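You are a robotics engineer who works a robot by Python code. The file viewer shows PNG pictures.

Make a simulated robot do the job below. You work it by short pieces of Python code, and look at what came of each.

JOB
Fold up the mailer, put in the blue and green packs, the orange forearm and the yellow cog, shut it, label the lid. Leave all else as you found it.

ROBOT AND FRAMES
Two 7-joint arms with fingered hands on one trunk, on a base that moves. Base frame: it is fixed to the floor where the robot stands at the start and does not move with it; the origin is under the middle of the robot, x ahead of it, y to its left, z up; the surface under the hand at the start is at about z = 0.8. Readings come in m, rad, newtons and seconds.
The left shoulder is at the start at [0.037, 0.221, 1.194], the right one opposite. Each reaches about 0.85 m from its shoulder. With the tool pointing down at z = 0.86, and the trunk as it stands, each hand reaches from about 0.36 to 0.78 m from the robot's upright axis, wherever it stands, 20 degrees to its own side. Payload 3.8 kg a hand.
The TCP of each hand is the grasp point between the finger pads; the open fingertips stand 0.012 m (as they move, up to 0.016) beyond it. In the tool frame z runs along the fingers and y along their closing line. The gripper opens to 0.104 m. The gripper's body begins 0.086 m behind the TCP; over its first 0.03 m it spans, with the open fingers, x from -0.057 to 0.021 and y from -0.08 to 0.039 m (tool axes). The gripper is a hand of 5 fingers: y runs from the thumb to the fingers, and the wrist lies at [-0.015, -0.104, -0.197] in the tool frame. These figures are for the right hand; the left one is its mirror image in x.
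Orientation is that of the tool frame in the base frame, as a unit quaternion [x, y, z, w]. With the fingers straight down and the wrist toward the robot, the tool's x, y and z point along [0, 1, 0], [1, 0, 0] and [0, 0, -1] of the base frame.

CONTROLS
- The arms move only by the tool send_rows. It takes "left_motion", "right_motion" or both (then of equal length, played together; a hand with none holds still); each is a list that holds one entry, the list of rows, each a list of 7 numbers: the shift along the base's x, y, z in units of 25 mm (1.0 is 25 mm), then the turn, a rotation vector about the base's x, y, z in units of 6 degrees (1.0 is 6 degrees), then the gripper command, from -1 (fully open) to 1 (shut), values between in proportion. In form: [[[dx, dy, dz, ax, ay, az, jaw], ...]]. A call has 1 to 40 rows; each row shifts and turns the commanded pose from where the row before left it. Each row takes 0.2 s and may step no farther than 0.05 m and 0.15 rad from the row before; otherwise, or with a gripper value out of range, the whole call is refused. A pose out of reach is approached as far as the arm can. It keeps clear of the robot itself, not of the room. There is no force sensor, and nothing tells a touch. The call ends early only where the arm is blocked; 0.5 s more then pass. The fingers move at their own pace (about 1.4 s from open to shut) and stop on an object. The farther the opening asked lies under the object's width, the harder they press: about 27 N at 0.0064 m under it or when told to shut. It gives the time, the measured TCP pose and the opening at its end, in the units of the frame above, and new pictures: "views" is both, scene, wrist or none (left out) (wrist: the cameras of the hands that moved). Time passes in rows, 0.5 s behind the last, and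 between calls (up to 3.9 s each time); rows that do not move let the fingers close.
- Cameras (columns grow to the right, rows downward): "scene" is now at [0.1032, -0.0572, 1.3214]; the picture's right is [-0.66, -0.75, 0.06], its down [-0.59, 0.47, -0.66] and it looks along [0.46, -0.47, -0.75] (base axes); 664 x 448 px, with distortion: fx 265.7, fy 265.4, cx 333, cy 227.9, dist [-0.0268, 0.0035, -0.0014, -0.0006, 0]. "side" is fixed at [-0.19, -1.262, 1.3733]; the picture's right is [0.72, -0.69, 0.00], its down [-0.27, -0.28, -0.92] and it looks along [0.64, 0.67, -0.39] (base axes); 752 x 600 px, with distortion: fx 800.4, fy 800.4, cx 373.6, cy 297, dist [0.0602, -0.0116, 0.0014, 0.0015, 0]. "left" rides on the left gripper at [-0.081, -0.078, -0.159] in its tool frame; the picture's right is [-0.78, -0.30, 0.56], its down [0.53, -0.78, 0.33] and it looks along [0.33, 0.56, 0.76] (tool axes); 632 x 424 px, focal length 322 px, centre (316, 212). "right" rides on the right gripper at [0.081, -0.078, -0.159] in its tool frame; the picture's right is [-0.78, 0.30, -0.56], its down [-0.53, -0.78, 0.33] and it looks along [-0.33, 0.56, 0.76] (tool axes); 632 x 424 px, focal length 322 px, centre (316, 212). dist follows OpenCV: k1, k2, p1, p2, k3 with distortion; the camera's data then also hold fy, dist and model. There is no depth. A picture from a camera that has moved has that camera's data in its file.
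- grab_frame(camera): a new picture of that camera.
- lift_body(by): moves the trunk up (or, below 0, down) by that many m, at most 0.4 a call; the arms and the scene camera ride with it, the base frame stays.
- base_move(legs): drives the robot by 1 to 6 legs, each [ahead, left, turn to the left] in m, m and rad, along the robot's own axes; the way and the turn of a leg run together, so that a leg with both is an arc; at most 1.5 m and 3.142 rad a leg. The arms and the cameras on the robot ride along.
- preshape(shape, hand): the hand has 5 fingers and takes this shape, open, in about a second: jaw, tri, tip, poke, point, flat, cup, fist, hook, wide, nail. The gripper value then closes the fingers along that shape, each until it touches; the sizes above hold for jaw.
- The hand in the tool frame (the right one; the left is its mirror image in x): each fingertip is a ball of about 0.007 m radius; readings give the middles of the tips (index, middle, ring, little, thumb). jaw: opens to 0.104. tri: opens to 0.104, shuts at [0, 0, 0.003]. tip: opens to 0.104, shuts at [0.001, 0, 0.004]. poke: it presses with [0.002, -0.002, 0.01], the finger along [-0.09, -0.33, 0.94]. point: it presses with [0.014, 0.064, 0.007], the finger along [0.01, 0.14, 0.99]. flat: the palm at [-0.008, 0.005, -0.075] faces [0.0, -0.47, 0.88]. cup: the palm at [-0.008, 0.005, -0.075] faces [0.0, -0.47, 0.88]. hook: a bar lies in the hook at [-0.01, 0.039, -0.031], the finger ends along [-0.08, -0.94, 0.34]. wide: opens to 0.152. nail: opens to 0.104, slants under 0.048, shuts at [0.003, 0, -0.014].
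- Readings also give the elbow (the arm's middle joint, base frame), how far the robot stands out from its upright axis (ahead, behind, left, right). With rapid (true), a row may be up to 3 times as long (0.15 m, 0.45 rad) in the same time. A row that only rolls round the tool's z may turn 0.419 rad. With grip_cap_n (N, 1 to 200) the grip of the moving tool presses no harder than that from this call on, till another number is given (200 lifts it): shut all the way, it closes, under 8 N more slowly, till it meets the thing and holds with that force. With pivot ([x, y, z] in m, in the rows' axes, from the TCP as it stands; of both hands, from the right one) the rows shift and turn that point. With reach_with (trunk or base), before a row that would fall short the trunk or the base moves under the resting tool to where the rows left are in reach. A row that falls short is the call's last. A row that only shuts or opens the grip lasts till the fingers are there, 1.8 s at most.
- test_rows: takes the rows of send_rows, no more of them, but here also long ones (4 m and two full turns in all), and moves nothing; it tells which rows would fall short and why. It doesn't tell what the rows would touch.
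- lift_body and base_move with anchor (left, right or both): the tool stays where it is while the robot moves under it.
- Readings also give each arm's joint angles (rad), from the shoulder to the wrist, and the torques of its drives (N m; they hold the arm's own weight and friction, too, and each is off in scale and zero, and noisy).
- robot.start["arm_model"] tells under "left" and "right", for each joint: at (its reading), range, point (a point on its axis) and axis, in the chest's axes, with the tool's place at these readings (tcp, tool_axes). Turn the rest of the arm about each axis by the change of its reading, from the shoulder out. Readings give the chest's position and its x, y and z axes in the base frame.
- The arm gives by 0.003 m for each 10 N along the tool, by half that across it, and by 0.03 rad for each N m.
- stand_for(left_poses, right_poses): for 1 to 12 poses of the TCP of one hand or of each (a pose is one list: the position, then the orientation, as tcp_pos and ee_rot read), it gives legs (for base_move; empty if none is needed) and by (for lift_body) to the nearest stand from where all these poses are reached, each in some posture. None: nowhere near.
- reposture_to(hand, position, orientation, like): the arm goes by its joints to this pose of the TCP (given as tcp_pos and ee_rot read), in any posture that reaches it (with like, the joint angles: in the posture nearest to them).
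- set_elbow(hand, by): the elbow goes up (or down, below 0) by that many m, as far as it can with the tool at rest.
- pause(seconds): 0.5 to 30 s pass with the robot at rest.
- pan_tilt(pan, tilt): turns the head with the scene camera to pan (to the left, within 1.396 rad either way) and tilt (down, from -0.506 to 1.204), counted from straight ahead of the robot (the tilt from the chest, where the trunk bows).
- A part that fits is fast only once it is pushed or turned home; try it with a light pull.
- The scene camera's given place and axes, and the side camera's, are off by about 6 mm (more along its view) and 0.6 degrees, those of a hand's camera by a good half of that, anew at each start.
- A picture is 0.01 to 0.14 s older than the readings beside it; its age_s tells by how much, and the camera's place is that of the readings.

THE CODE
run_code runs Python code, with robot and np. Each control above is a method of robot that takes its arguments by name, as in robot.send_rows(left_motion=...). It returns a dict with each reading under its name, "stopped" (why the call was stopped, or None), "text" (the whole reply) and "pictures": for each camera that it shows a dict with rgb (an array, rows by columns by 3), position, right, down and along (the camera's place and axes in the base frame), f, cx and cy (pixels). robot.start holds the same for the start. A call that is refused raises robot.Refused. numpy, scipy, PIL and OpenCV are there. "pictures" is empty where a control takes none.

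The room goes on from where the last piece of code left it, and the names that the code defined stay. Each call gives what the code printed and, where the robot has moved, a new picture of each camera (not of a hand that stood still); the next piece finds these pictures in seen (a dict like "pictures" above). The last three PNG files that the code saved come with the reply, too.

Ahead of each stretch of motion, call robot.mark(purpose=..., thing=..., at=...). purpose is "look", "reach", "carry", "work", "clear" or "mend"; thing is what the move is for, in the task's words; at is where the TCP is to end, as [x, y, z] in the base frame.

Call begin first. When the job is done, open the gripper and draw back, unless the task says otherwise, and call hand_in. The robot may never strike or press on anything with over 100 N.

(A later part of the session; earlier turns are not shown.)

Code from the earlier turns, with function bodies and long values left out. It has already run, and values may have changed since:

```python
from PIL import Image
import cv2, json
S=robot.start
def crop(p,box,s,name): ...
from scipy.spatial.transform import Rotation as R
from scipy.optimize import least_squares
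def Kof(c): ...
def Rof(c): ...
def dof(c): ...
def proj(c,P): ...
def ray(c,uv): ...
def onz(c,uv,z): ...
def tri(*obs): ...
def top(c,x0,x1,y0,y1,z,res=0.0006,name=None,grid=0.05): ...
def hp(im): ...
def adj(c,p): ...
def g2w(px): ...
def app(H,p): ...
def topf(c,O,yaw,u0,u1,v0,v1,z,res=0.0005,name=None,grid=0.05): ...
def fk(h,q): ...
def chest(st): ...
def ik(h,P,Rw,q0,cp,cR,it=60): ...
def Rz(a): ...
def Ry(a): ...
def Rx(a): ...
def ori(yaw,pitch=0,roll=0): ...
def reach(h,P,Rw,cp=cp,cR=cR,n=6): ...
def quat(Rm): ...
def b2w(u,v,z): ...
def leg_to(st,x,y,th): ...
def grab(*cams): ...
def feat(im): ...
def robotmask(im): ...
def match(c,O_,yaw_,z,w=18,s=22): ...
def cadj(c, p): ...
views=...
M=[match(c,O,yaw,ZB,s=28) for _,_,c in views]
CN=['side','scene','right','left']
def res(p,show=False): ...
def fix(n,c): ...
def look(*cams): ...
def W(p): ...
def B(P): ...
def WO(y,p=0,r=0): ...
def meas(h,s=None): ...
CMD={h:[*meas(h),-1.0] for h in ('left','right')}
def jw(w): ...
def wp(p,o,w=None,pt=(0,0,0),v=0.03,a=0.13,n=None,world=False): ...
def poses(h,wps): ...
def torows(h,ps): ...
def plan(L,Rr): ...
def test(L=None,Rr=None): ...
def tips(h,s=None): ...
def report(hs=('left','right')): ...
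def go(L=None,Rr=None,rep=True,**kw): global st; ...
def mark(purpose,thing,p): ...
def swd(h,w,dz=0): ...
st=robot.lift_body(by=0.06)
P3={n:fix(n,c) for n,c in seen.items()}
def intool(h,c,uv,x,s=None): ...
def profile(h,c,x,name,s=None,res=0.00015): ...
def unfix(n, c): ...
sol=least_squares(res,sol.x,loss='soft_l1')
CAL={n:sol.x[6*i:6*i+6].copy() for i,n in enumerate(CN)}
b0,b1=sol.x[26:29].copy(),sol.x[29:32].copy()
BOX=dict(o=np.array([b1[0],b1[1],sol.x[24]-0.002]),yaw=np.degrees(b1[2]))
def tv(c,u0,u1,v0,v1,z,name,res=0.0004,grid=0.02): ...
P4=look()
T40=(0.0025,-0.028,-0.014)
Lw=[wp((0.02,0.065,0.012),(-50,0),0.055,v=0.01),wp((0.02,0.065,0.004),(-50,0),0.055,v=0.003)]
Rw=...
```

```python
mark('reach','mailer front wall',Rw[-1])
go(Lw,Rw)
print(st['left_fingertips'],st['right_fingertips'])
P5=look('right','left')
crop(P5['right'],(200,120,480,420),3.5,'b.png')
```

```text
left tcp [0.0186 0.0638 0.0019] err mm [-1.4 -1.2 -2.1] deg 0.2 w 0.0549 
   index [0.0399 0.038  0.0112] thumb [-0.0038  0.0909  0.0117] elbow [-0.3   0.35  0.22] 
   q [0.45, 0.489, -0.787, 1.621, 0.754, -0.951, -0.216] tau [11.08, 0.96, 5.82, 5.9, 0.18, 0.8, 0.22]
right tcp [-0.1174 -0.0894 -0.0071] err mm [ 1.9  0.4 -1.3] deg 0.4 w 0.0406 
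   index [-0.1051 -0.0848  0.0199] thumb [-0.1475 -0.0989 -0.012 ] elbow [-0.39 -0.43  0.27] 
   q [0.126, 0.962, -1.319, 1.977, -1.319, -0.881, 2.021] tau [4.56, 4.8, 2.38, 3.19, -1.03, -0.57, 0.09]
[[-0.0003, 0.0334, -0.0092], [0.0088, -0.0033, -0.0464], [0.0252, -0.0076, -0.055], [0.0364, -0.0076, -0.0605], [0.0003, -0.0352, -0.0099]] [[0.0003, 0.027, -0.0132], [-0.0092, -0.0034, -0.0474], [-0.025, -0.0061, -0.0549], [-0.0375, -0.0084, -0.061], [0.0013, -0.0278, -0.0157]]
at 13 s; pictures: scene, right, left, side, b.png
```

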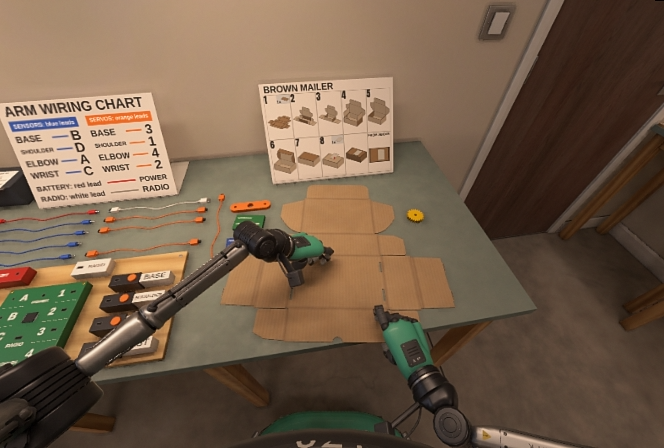

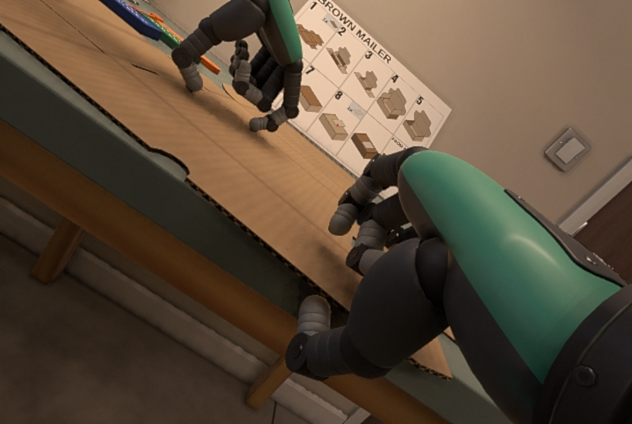

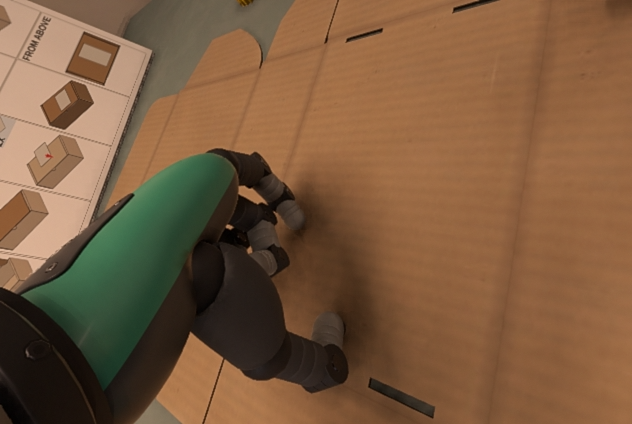

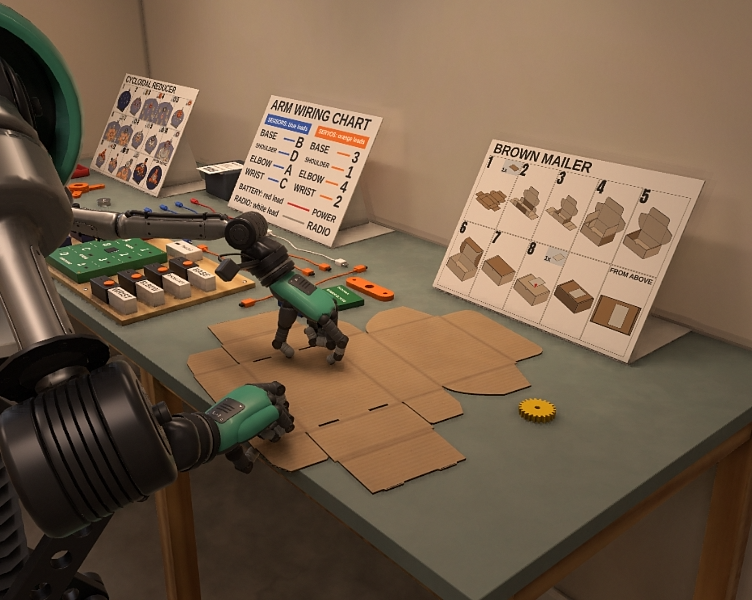

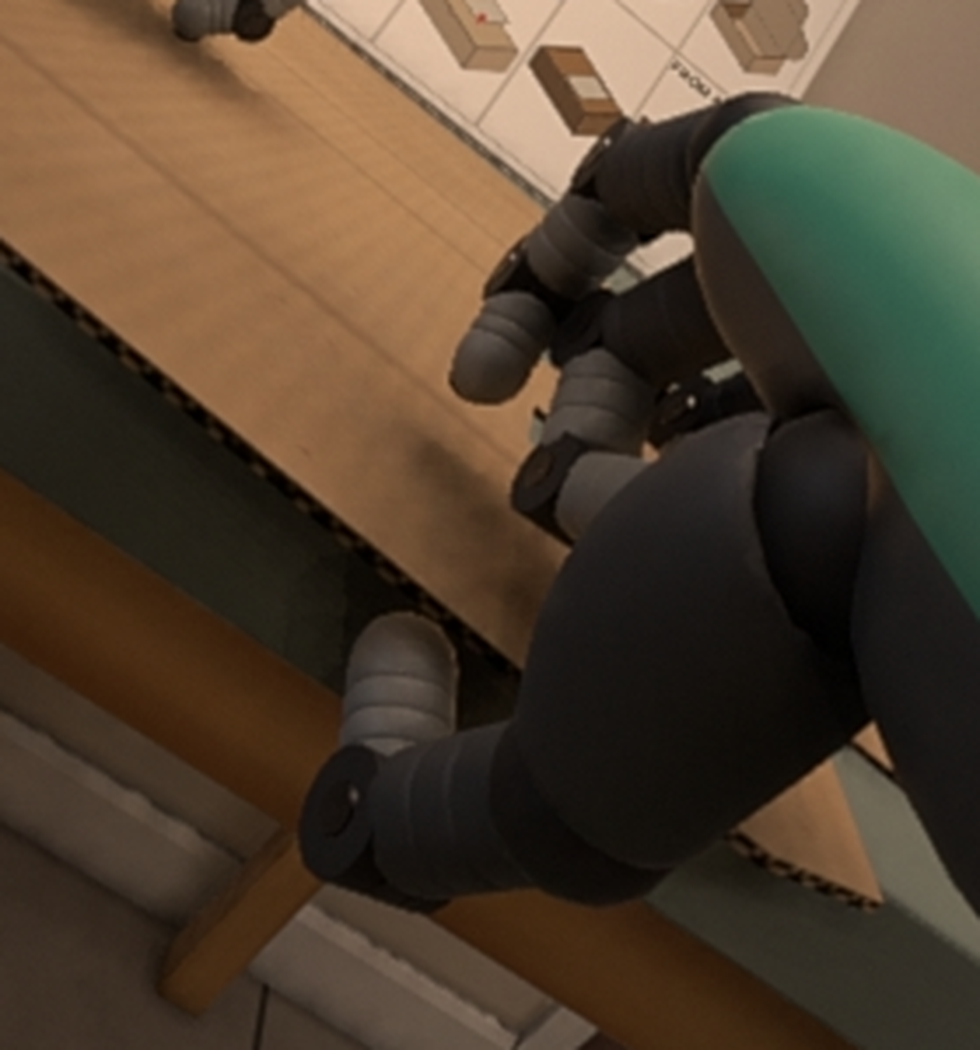

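```python
mark('work','hold the mailer base',(0.02,0.065,0.0))
go([wp((0.02,0.065,0.0),(-50,0),0.055,v=0.002)])
print(st['left_fingertips'])
P5=look('right','side')
crop(P5['right'],(150,40,330,160),6,'b.png')
```

```text
left tcp [0.0188 0.0651 0.0011] err mm [-1.2  0.1  1.1] deg 0.1 w 0.0546 
   index [0.0401 0.0394 0.0103] thumb [-0.0044  0.0928  0.011 ] elbow [-0.3   0.35  0.22] 
   q [0.452, 0.487, -0.789, 1.616, 0.756, -0.948, -0.22] tau [9.65, 0.66, 4.13, 4.37, 0.01, 0.71, 0.12]
[[-0.0003, 0.0334, -0.0092], [0.0088, -0.0033, -0.0464], [0.0252, -0.0076, -0.055], [0.0364, -0.0076, -0.0605], [0.0001, -0.0361, -0.0099]]
at 14 s; pictures: scene, side, b.png
```

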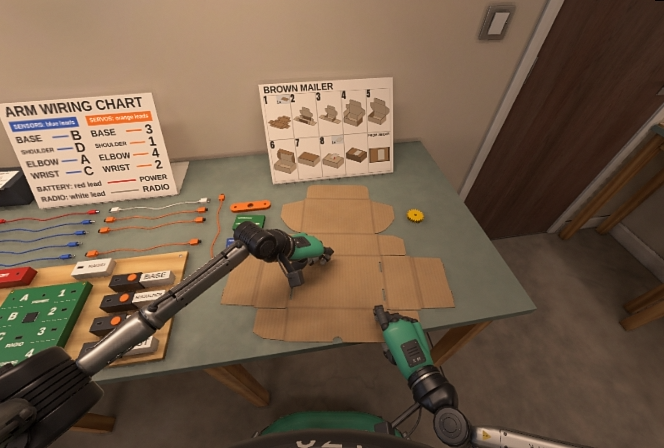

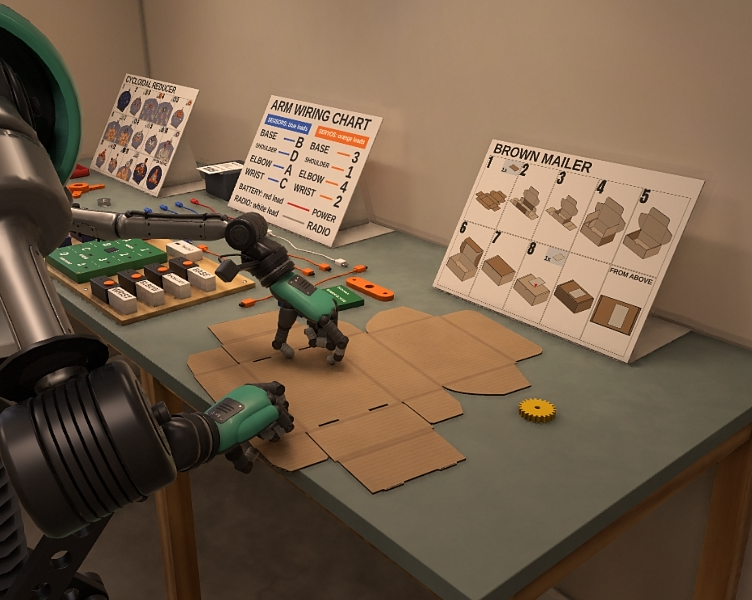

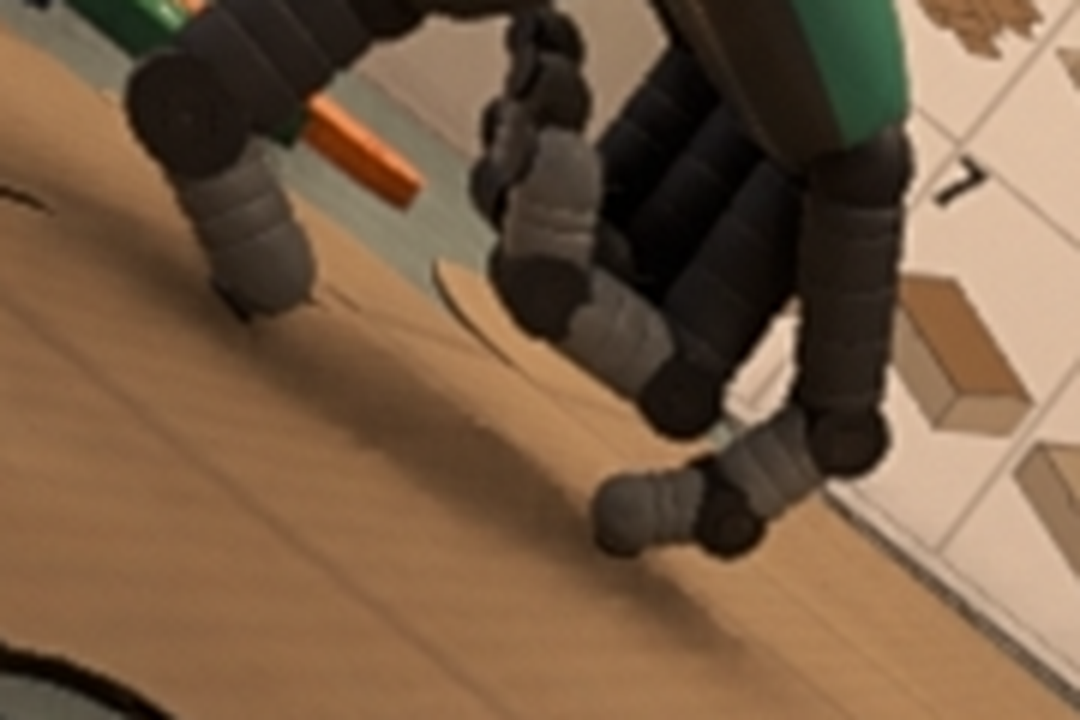

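```python
def frontpt(th,r,v,off=0.008):
    t=np.radians(th); return (-0.075-r*np.cos(t)-off*np.sin(t),v,0.001+r*np.sin(t)-off*np.cos(t))
T40=(0.0013,-0.0278,-0.0155)
Lw=[wp((0.02,0.065,-0.0012),(-50,0),0.055,n=1)]
Rw=[wp(frontpt(th,r,v),(20,pi),0.04,pt=T40,v=0.012) for th,r,v,pi in [(3,0.072,-0.098,38),(15,0.069,-0.097,37),(30,0.064,-0.094,34),(45,0.061,-0.09,30),(60,0.06,-0.088,25),(75,0.06,-0.086,20),(90,0.06,-0.085,15),(103,0.06,-0.085,10),(115,0.06,-0.085,5)]]
ps,n=plan(Lw,Rw); print(n,robot.test_rows(**{h+'_motion':[torows(h,p)] for h,p in ps.items()})['text'][:300])
mark('work','fold up the mailer front wall',Rw[-1])
go(Lw,Rw)
P6=look()
crop(P6['side'],(170,280,400,490),5,'a.png')
```

```text
17 every row is in reach
left fingertips at the last pose, as now bent (base frame): [[0.52, -0.43, 0.808], [0.51, -0.392, 0.846], [0.523, -0.382, 0.854], [0.532, -0.376, 0.86], [0.487, -0.368, 0.809]]
right fingertips at the last pose, as now bent (base frame): [[0.451, -0.524, 0.862], [0.419, -0.539,
left tcp [0.0222 0.0644 0.0019] err mm [ 2.2 -0.6  3.1] deg 0.3 w 0.0545 
   index [0.0431 0.0382 0.0112] thumb [-0.0011  0.0921  0.0116] elbow [-0.3   0.35  0.22] 
   q [0.456, 0.483, -0.789, 1.607, 0.756, -0.944, -0.223] tau [7.05, 0.98, 2.61, 3.71, 0.49, -0.27, 0.27]
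right tcp [-0.0287 -0.0776  0.046 ] err mm [ 0.4 -1.3  0.2] deg 0.6 w 0.0407 
   index [-0.0048 -0.0684  0.0617] thumb [-0.0577 -0.0838  0.0585] elbow [-0.29 -0.42  0.3 ] 
   q [0.661, 0.894, -1.264, 2.075, 0.229, -0.967, 1.03] tau [12.36, 2.41, 5.35, 2.23, -1.15, 0.81, 0.07]
at 18 s; pictures: scene, right, side, a.png
```

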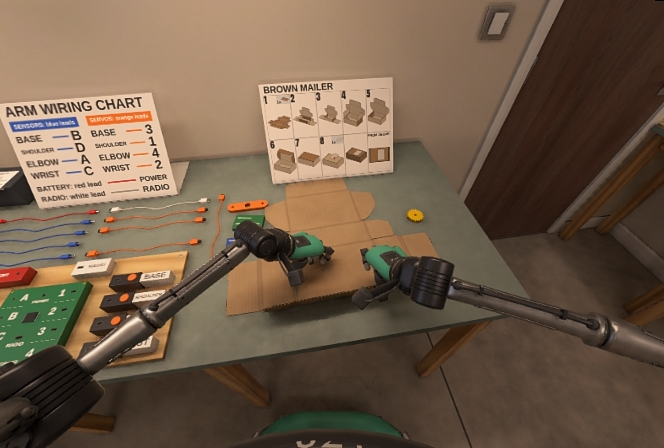

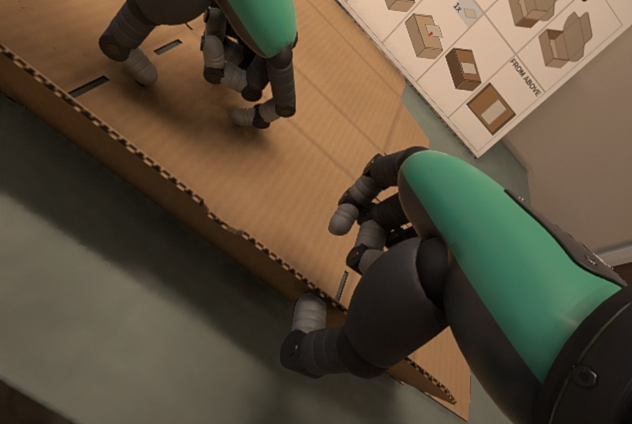

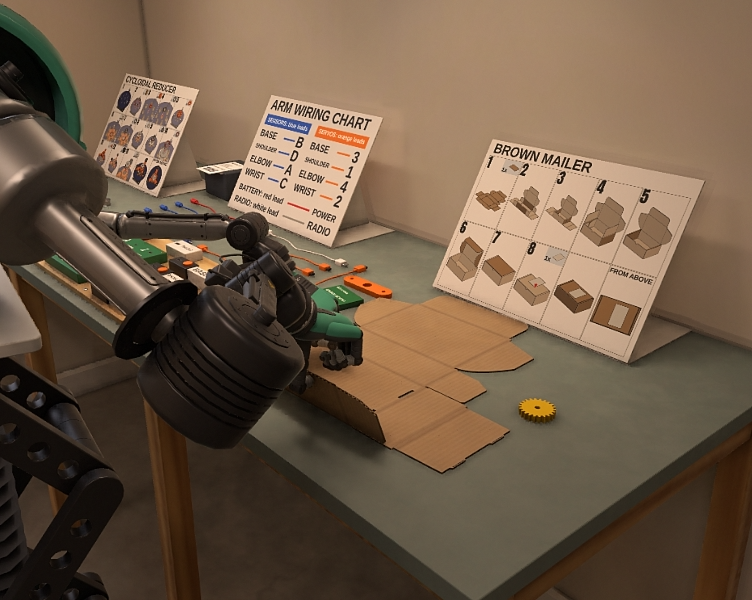

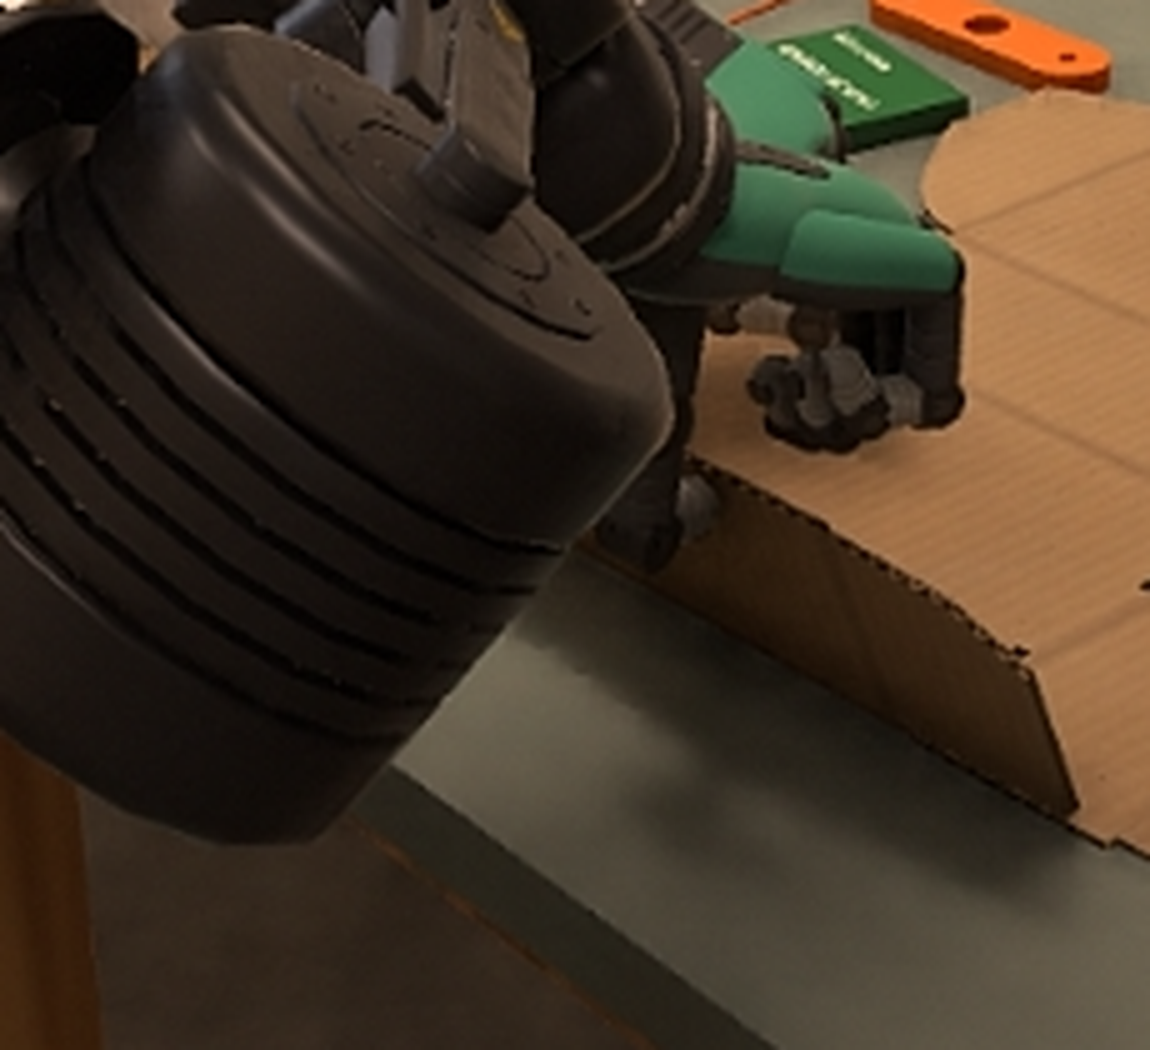

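```python
def panels(a):
    """polygons in the box frame; a: dict of fold angles (deg)"""
    g=lambda k:a.get(k,0.0); out={}
    def H(p,ax,deg):
        T=np.eye(4); Rm=R.from_rotvec(np.array(ax,float)*np.radians(deg)).as_matrix(); p=np.array([p[0],p[1],0.001]); T[:3,:3]=Rm; T[:3,3]=p-Rm@p; return T
    def put(n,T,poly): P=np.array([(u,v,0.001,1) for u,v in poly]); out[n]=(P@T.T)[:,:3]; out['T'+n]=T
    I=np.eye(4); put('base',I,[(-.074,-.1165),(-.074,.1165),(.074,.1165),(.074,-.1165)])
    Tf=H((-.074,0),(0,1,0),g('F')); put('F',Tf,[(-.074,-.113),(-.149,-.113),(-.149,-.011),(-.139,0),(-.149,.011),(-.149,.113),(-.074,.113)])
    Tb=H((.074,0),(0,-1,0),g('B')); put('B',Tb,[(.074,-.113),(.149,-.113),(.149,.113),(.074,.113)])
    Tl=Tb@H((.149,0),(0,-1,0),g('lid')); put('lid',Tl,[(.149,-.105),(.293,-.105),(.293,.105),(.149,.105)])
    Tt=Tl@H((.293,0),(0,-1,0),g('tuck')); put('tuck',Tt,[(.293,-.1),(.347,-.1),(.358,-.095),(.362,-.085),(.362,.085),(.358,.095),(.347,.1),(.293,.1)])
    for s,n in ((1,'L'),(-1,'R')):
        m=lambda pl:[(u,s*v) for u,v in pl]
        put('eF'+n,Tf@H((0,s*.113),(s,0,0),g('eF'+n)),m([(-.077,.113),(-.077,.183),(-.131,.183),(-.144,.157),(-.147,.113)]))
        put('eB'+n,Tb@H((0,s*.113),(s,0,0),g('eB'+n)),m([(.077,.113),(.077,.183),(.131,.183),(.143,.157),(.146,.113)]))
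        put('fl'+n,Tl@H((0,s*.105),(s,0,0),g('fl'+n)),m([(.150,.105),(.155,.124),(.168,.142),(.19,.159),(.212,.171),(.263,.171),(.286,.105)]))
        To=H((0,s*.1165),(s,0,0),g('o'+n)); put('o'+n,To,m([(-.074,.1165),(-.074,.191),(.074,.191),(.074,.1165)]))
        Ts=To@H((0,s*.191),(s,0,0),g('i'+n)/2); put('s'+n,Ts,m([(-.071,.191),(-.071,.198),(.071,.198),(.071,.191)]))
        Ti=Ts@H((0,s*.198),(s,0,0),g('i'+n)/2); put('i'+n,Ti,m([(-.071,.198),(-.068,.272),(.068,.272),(.071,.198)]))
        for k in (1,-1): put('slot'+n+str(k),I,m([(k*.024,.107),(k*.055,.107),(k*.055,.111),(k*.024,.111)]))
    return out
def pp(a,n,u,v,off=0.0): return (panels(a)['T'+n]@np.array([u,v,0.001+off,1]))[:3]
def overlay(c,a,name,box=None,s=2,only=None,gam=0.8):
    h,w=c['rgb'].shape[:2]; box=box or (0,0,w,h)
    im=np.array(Image.fromarray(c['rgb']).crop(box).resize((int((box[2]-box[0])*s),int((box[3]-box[1])*s)),Image.LANCZOS)); im=(255*(im/255.)**gam).astype(np.uint8)
    if a is not None:
      for n,P in panels(a).items():
        if n[0]=='T' or (only and n not in only): continue
        P=np.vstack([P,P[:1]]); Q=np.concatenate([np.linspace(P[i],P[i+1],6) for i in range(len(P)-1)])
        uv=proj(c,W(Q))
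        if (uv<-5000).any(): continue
        cv2.polylines(im,[np.round(((uv+0.5-box[:2])*s-0.5)*8).astype(np.int32)],False,(0,255,255),1,cv2.LINE_AA,3)
    Image.fromarray(im).save(name)
def fitbox(obs,a,free=(),pose=True,apply=True):
    """obs: (cam,uv,panel,u,v)"""
    o0,y0=BOX['o'].copy(),BOX['yaw']
    def f(p):
        aa=dict(a); aa.update({k:p[3+i] for i,k in enumerate(free)}); pn=panels(aa); r=[]
        for c,uv,n,u,v in obs:
            q=(pn['T'+n]@np.array([u,v,0.001,1]))[:3]
            r+=list(proj(c,o0+np.array([p[0],p[1],0])+Rz(y0+p[2])@q)-np.array(uv))
        r+=list(p[:3]*np.array([1,1,0.001])*(1 if pose else 1e5)); return np.array(r)
    s_=least_squares(f,np.r_[0,0,0,[a.get(k,0.) for k in free]],x_scale=np.r_[.01,.01,1,np.ones(len(free))*3]); p=s_.x
    print('shift',p[:2]@Rz(y0)[:2,:2],'turn',round(p[2],2),{k:round(p[3+i],1) for i,k in enumerate(free)},'res',np.linalg.norm(s_.fun[:-3].reshape(-1,2),axis=1).round(1))
    if apply:
        BOX['o']=o0+np.array([p[0],p[1],0]); BOX['yaw']=y0+p[2]; a.update({k:p[3+i] for i,k in enumerate(free)})
A={'F':70}
cs=P6['side']
fitbox([(cs,(509.5,431),'iR',.068,-.272),(cs,(442,472),'iR',-.068,-.272),(cs,(533,359),'flR',.263,-.171),(cs,(170+1075/5,280+810/5),'eFR',-.077,-.183),(cs,(170+1030/5,280+675/5),'eFR',-.131,-.183),(P6['scene'],(227,315),'iL',-.068,.272),(P6['right'],(89,87),'base',-.0395,.109)],A,['F'])
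print(BOX); report()
overlay(cs,A,'a.png',(250,250,600,500),3.5); overlay(P6['scene'],A,'b.png',(200,150,480,350),4); overlay(P6['right'],A,'c.png')
```

```text
shift [0.0314 0.0002] turn 12.68 {'F': np.float64(69.2)} res [1.4 0.6 1.9 1.7 1.  1.6 1.2]
{'o': array([ 0.501 , -0.4659,  0.8014]), 'yaw': np.float64(0.23811225880468712)}
left tcp [0.0051 0.0647 0.0019] err mm [ 2.  -1.   3.1] deg 0.3 w 0.0545 
   index [0.0198 0.0345 0.0112] thumb [-0.0115  0.0968  0.0116] elbow [-0.25  0.41  0.22] 
   q [0.456, 0.483, -0.789, 1.607, 0.756, -0.944, -0.223] tau [7.05, 0.98, 2.61, 3.71, 0.49, -0.27, 0.27]
right tcp [-0.0757 -0.0627  0.046 ] err mm [ 0.1 -1.3  0.2] deg 0.6 w 0.0407 
   index [-0.0504 -0.059   0.0617] thumb [-0.1054 -0.0624  0.0585] elbow [-0.41 -0.34  0.3 ] 
   q [0.661, 0.894, -1.264, 2.075, 0.229, -0.967, 1.03] tau [12.36, 2.41, 5.35, 2.23, -1.15, 0.81, 0.07]
at 18 s; pictures: a.png, b.png, c.png
```

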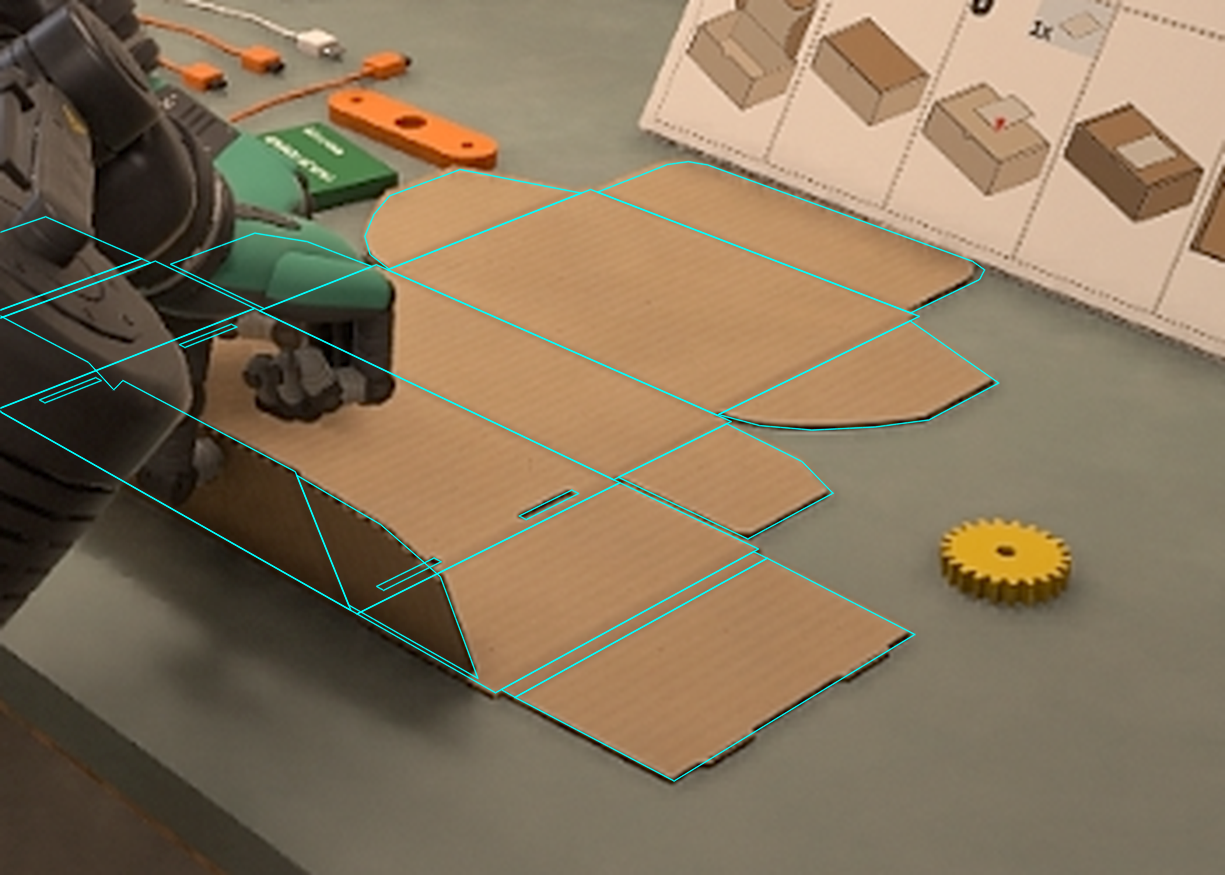

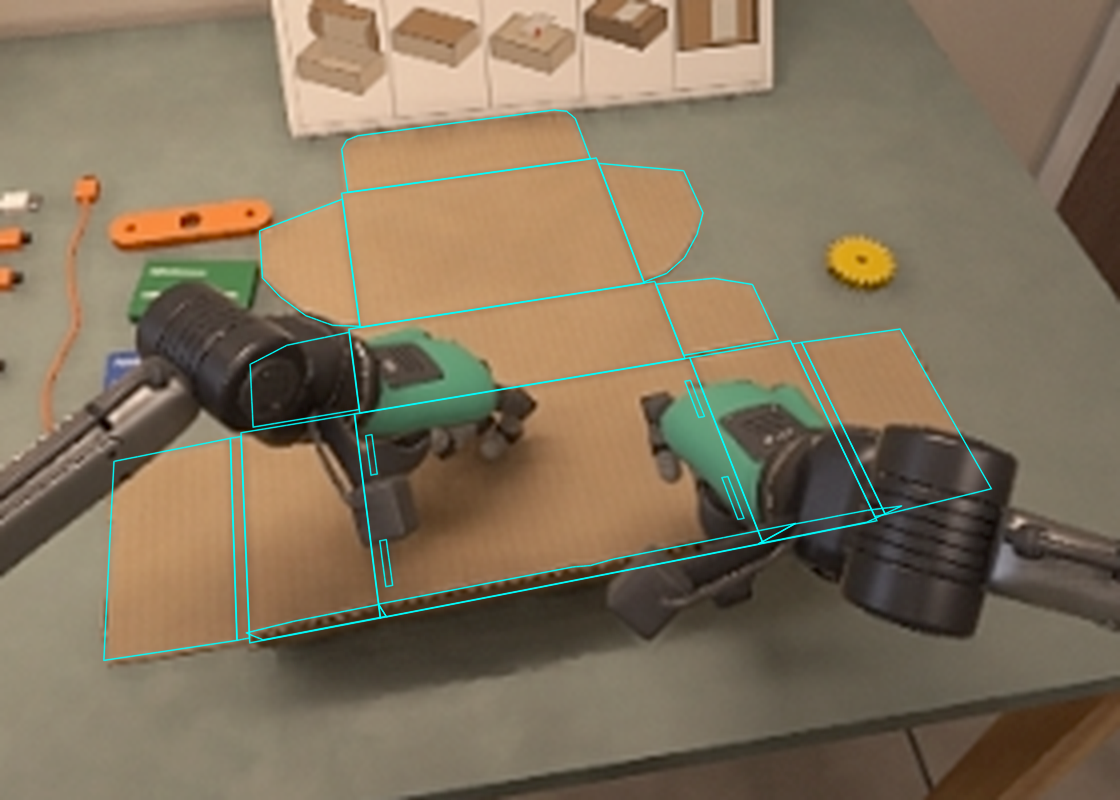

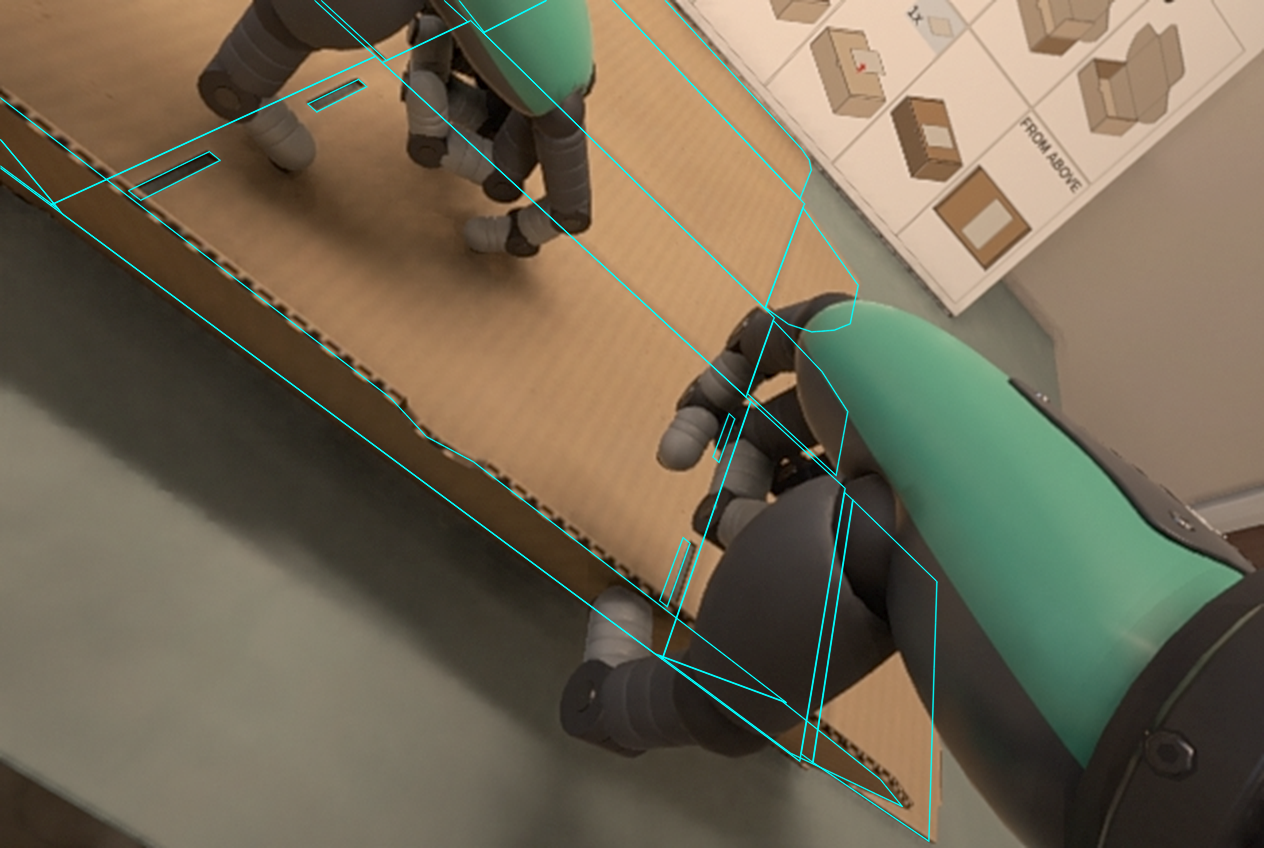

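```python
def jac(h,q,cp_,cR_,pt=(0,0,0)):
    p,Rm,pts,axs=fk(h,q); p=p+Rm@np.array(pt); return cR_@np.cross(axs,p-pts).T, cR_@axs.T
FREE=[('left',S['left_joint angles'],[11.15,-2.33,5.21,4.97,-0.55,0.5,0.18],0.0934),('right',S['right_joint angles'],[4.08,9.79,2.85,-2.76,0,0.66,0.06],0.0934),
('left',[0.476,0.054,-0.778,1.993,-0.115,-1.798,0.749],[10.59,-3.84,2.38,6.41,-0.34,0.63,0.25],0.045),('right',[0.241,2.454,-0.805,2.375,1.187,-0.087,0.953],[4.35,10.67,3.26,-2.71,-0.05,0.63,0.05],0.045),
('left',[0.469,0.513,-0.768,1.714,0.761,-1.031,-0.168],[11.03,0.9,5.97,5.87,0.19,0.79,0.18],0.045),('right',[0.36,1.07,-1.323,2.372,-0.25,-1.026,1.285],[5.67,5.49,3.03,3.5,-0.76,0.41,0.05],0.045),
('left',[0.45,0.489,-0.787,1.621,0.754,-0.951,-0.216],[11.08,0.96,5.82,5.9,0.18,0.8,0.22],0.045),('right',[0.126,0.962,-1.319,1.977,-1.319,-0.881,2.021],[4.56,4.8,2.38,3.19,-1.03,-0.57,0.09],0.045)]
def greg(h,q,g):
    p,Rm,pts,axs=fk(h,q); sx=1 if h=='right' else -1
    locs=[((pts[1]+pts[3])/2,3),(pts[3],3),((pts[3]+pts[5])/2,5),(pts[5],5),(p+Rm@np.array([-0.015*sx,-0.04,-0.11]),7),(p+Rm@np.array([0.081*sx,-0.078,-0.159]),7)]
    Y_=np.zeros((7,len(locs)))
    for k,(x,n) in enumerate(locs):
        for i in range(n): Y_[i,k]=np.cross(axs[i],x-pts[i])@g*9.81
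    return Y_
def gfit():
    global GM
    X=[];y=[]
    for h,q,t,s_ in FREE:
        Y_=greg(h,q,np.array([-s_,0,np.sqrt(1-s_**2)])); Z=np.zeros((7,14)); Z[:,(0 if h=='left' else 7):][:,:7]=np.eye(7); w=1/np.array([.4,.4,.3,.3,.08,.08,.04]); X.append(np.c_[Y_,Z]*w[:,None]); y+=list(t*w)
    X=np.vstack(X+[np.c_[np.zeros((14,6)),np.diag(np.tile(1/np.array([.4,.4,.3,.3,.08,.08,.04]),2))]]); GM=np.linalg.lstsq(X,np.r_[y,np.zeros(14)],rcond=None)[0]
    print(GM[:6],((X@GM)[:len(y)]-y).reshape(-1,7).round(1))
gfit()
def force(h,pt=(0,0,0),s=None):
    s=s or st; cp_,cR_=chest(s); q=s[h+'_joint angles']; t=np.array(s[h+'_joint torques'])-greg(h,q,cR_.T@[0,0,1])@GM[:6]-GM[(6 if h=='left' else 13):][:7]
    Jv,Jw=jac(h,q,cp_,cR_,pt); w=1/np.array([.5,.5,.4,.4,.12,.12,.08])
    F=np.linalg.lstsq(-Jv.T*w[:,None],t*w,rcond=None)[0]; return (F@Rz(BOX['yaw'])).round(1),(t+Jv.T@F).round(2)
print(force('left',(0,-0.02,0)),force('right',T40))
```

```text
[-12453.4961   6229.9896     -0.419       0.5705      1.2363      0.1421] [[ 0.9 -0.1 -1.5 -0.  -1.1  0.1  0.1]
 [-0.8 -1.5  0.7 -1.8 -0.3 -0.4 -0.2]
 [-0.6 -0.5  0.7 -2.2 -1.5  0.5 -1.7]
 [-0.3 -2.8 -0.1 -1.8  0.  -0.5  0.1]
 [-0.3  0.8 -0.2 -0.2  0.8 -0.1  0.1]
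 [ 0.1  0.7  0.1  2.7 -0.7 -0.2  0.5]
 [-0.6  0.3 -0.4  0.   1.3 -0.4 -1. ]
 [-0.2  2.6 -1.   3.6  1.5  0.7  0.3]]
(array([ 3.1, -0.1,  6.9]), array([ 0.46, -0.51, -0.17, -0.15, -0.07, -0.07,  0.03])) (array([-5.6, -1.3,  2.9]), array([ 1.58, -1.03, -1.05,  0.01, -0.04, -0.15, -0.05]))
at 18 s; pictures: none, as the robot has not moved
```

```python
def frontpt(th,r,v,off=0.0085):
    t=np.radians(th); return (-0.074-r*np.cos(t)-off*np.sin(t),v,0.001+r*np.sin(t)-off*np.cos(t))
Rw=[wp(frontpt(th,r,v),(5,pi),0.04,pt=T40,v=0.012) for th,r,v,pi in [(50,0.062,-0.068,10),(32,0.062,-0.075,15)]]
mark('mend','mailer front wall',Rw[-1])
go(None,Rw)
print(force('left',(0,-0.02,0)),force('right',T40))
P7=look()
overlay(P7['side'],A,'a.png',(250,250,600,500),3.5)
```

```text
right tcp [-0.0999 -0.0744  0.0164] err mm [ 0.3 -0.7 -2.5] deg 0.2 w 0.0411 
   index [-0.0774 -0.0721  0.0362] thumb [-0.1309 -0.0738  0.0228] elbow [-0.45 -0.34  0.29] 
   q [0.443, 0.96, -1.248, 2.096, -0.223, -0.85, 1.3] tau [8.11, 3.98, 3.69, 2.94, -0.69, 0.18, 0.04]
(array([ 1.4, -0.3,  7.7]), array([ 0.09,  0.23, -0.53,  0.47, -0.13,  0.01,  0.05])) (array([-2.2, -0.6,  3.5]), array([ 0.6 , -1.13, -0.36,  0.13,  0.02, -0.21, -0.03]))
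at 19 s; pictures: scene, right, side, a.png
```

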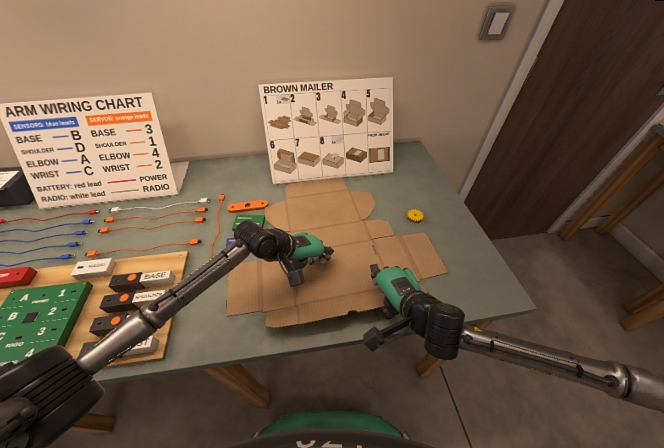

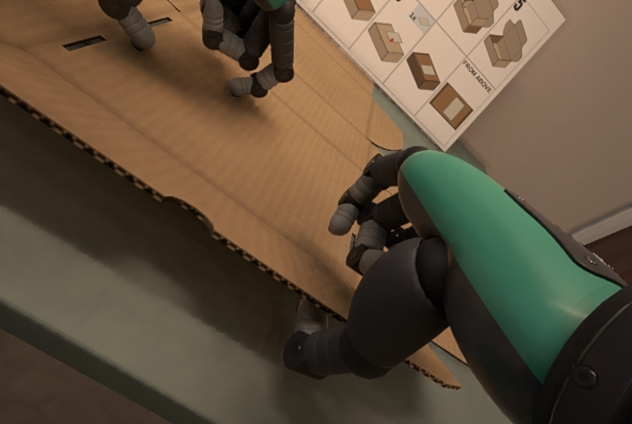

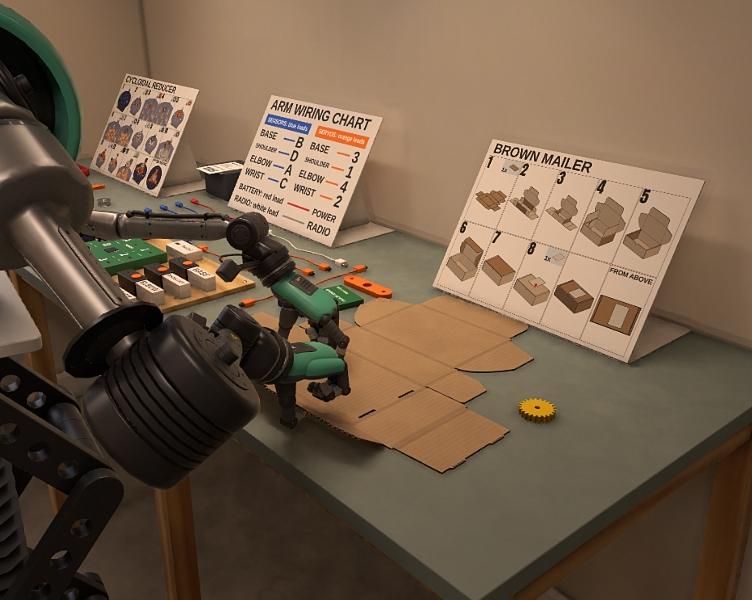

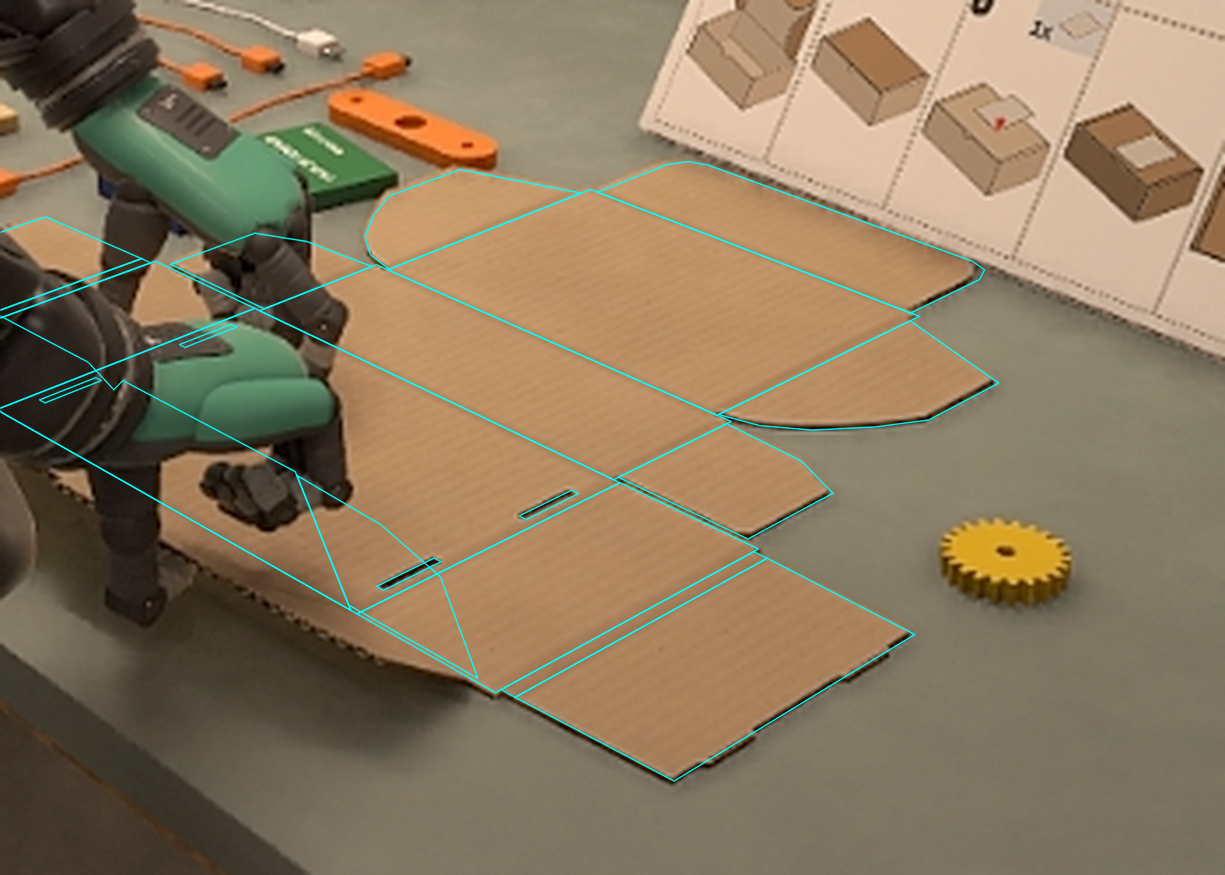

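```python
fitbox([(P7['scene'],(266,322),'eFL',-.131,.183),(P7['right'],(461,388),'eFR',-.131,-.183),(P7['right'],(163,196),'F',-.149,.011),(P7['right'],(212,231),'F',-.149,-.011)],A,['F'],pose=False)
overlay(P7['right'],A,'a.png',(130,150,500,424),3.3,gam=0.6); overlay(P7['scene'],A,'b.png',(200,200,480,350),4);overlay(P7['side'],A,'c.png',(240,360,420,480),6,gam=0.6)
```

```text
shift [-0. -0.] turn 0.01 {'F': np.float64(34.0)} res [3.2 7.6 4.6 6.4]
at 19 s; pictures: a.png, b.png, c.png
```

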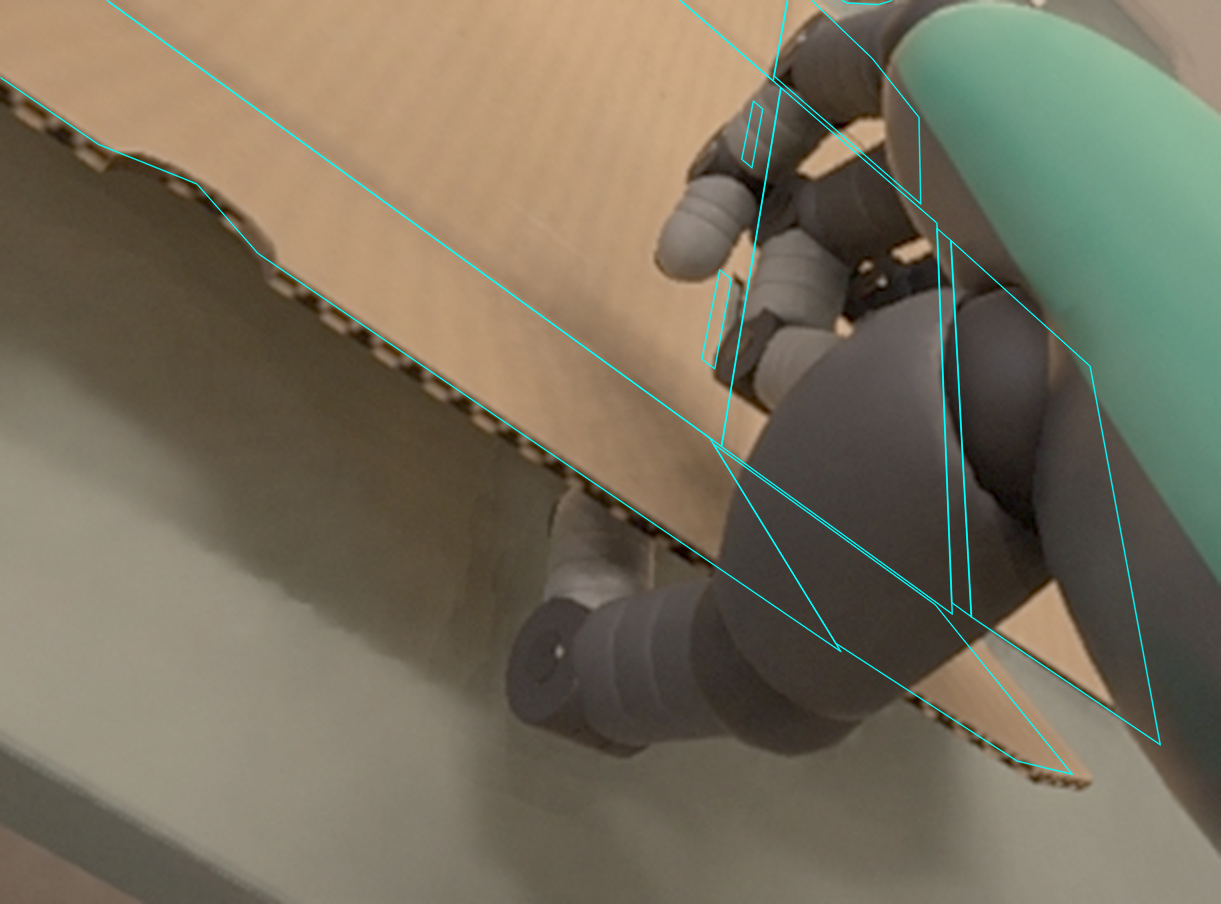

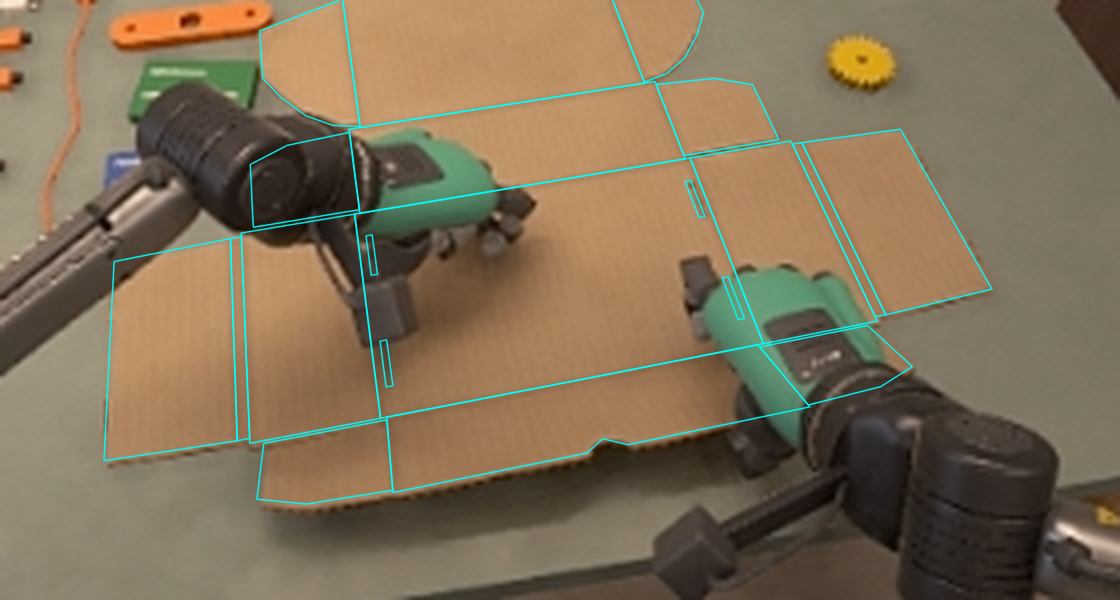

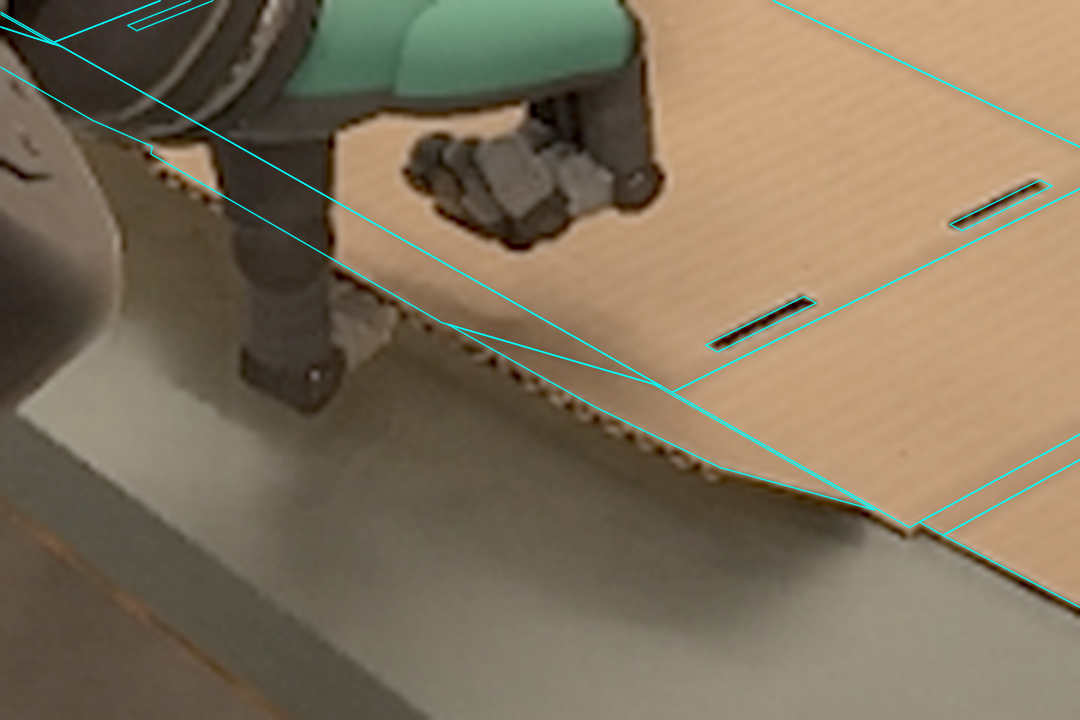

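```python
Lw=[wp((0.008,0.06,0.018),(-65,0),0.075,v=0.008),wp((0.035,0.035,0.024),(-78,0),0.104,v=0.012),2,wp((0.035,0.035,0.013),(-78,0),0.104,v=0.006),wp((0.035,0.035,0.008),(-78,0),0.104,v=0.003)]
ps,n=plan(Lw,None); print(n,robot.test_rows(left_motion=[torows('left',ps['left'])])['text'][:300])
mark('mend','hold the mailer base',Lw[-1])
go(Lw)
print(st['left_fingertips'],force('left'))
P8=look()
overlay(P8['side'],A,'a.png',(250,250,600,500),3.5)
```

```text
13 every row is in reach
left fingertips at the last pose, as now bent (base frame): [[0.543, -0.463, 0.817], [0.544, -0.424, 0.855], [0.559, -0.418, 0.863], [0.57, -0.415, 0.869], [0.529, -0.395, 0.818]]
left tcp [0.0352 0.0349 0.0086] err mm [ 0.2 -0.1  0.6] deg 0.3 w 0.0899 
   index [ 0.0473 -0.0223  0.0064] thumb [0.0227 0.0938 0.0081] elbow [-0.21  0.37  0.24] 
   q [0.646, 0.365, -0.831, 1.333, 1.031, -1.007, -0.639] tau [11.59, 0.73, 4.23, 4.12, 0.12, 0.34, 0.12]
[[0.0002, 0.0585, 0.0019], [0.0088, -0.0033, -0.0464], [0.0252, -0.0076, -0.055], [0.0364, -0.0076, -0.0605], [-0.0001, -0.0602, 0.0007]] (array([-0.7, -0. ,  4.6]), array([ 0.14, -0.02, -0.13,  0.02, -0.01, -0.01,  0.  ]))
at 23 s; pictures: scene, left, side, a.png
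```

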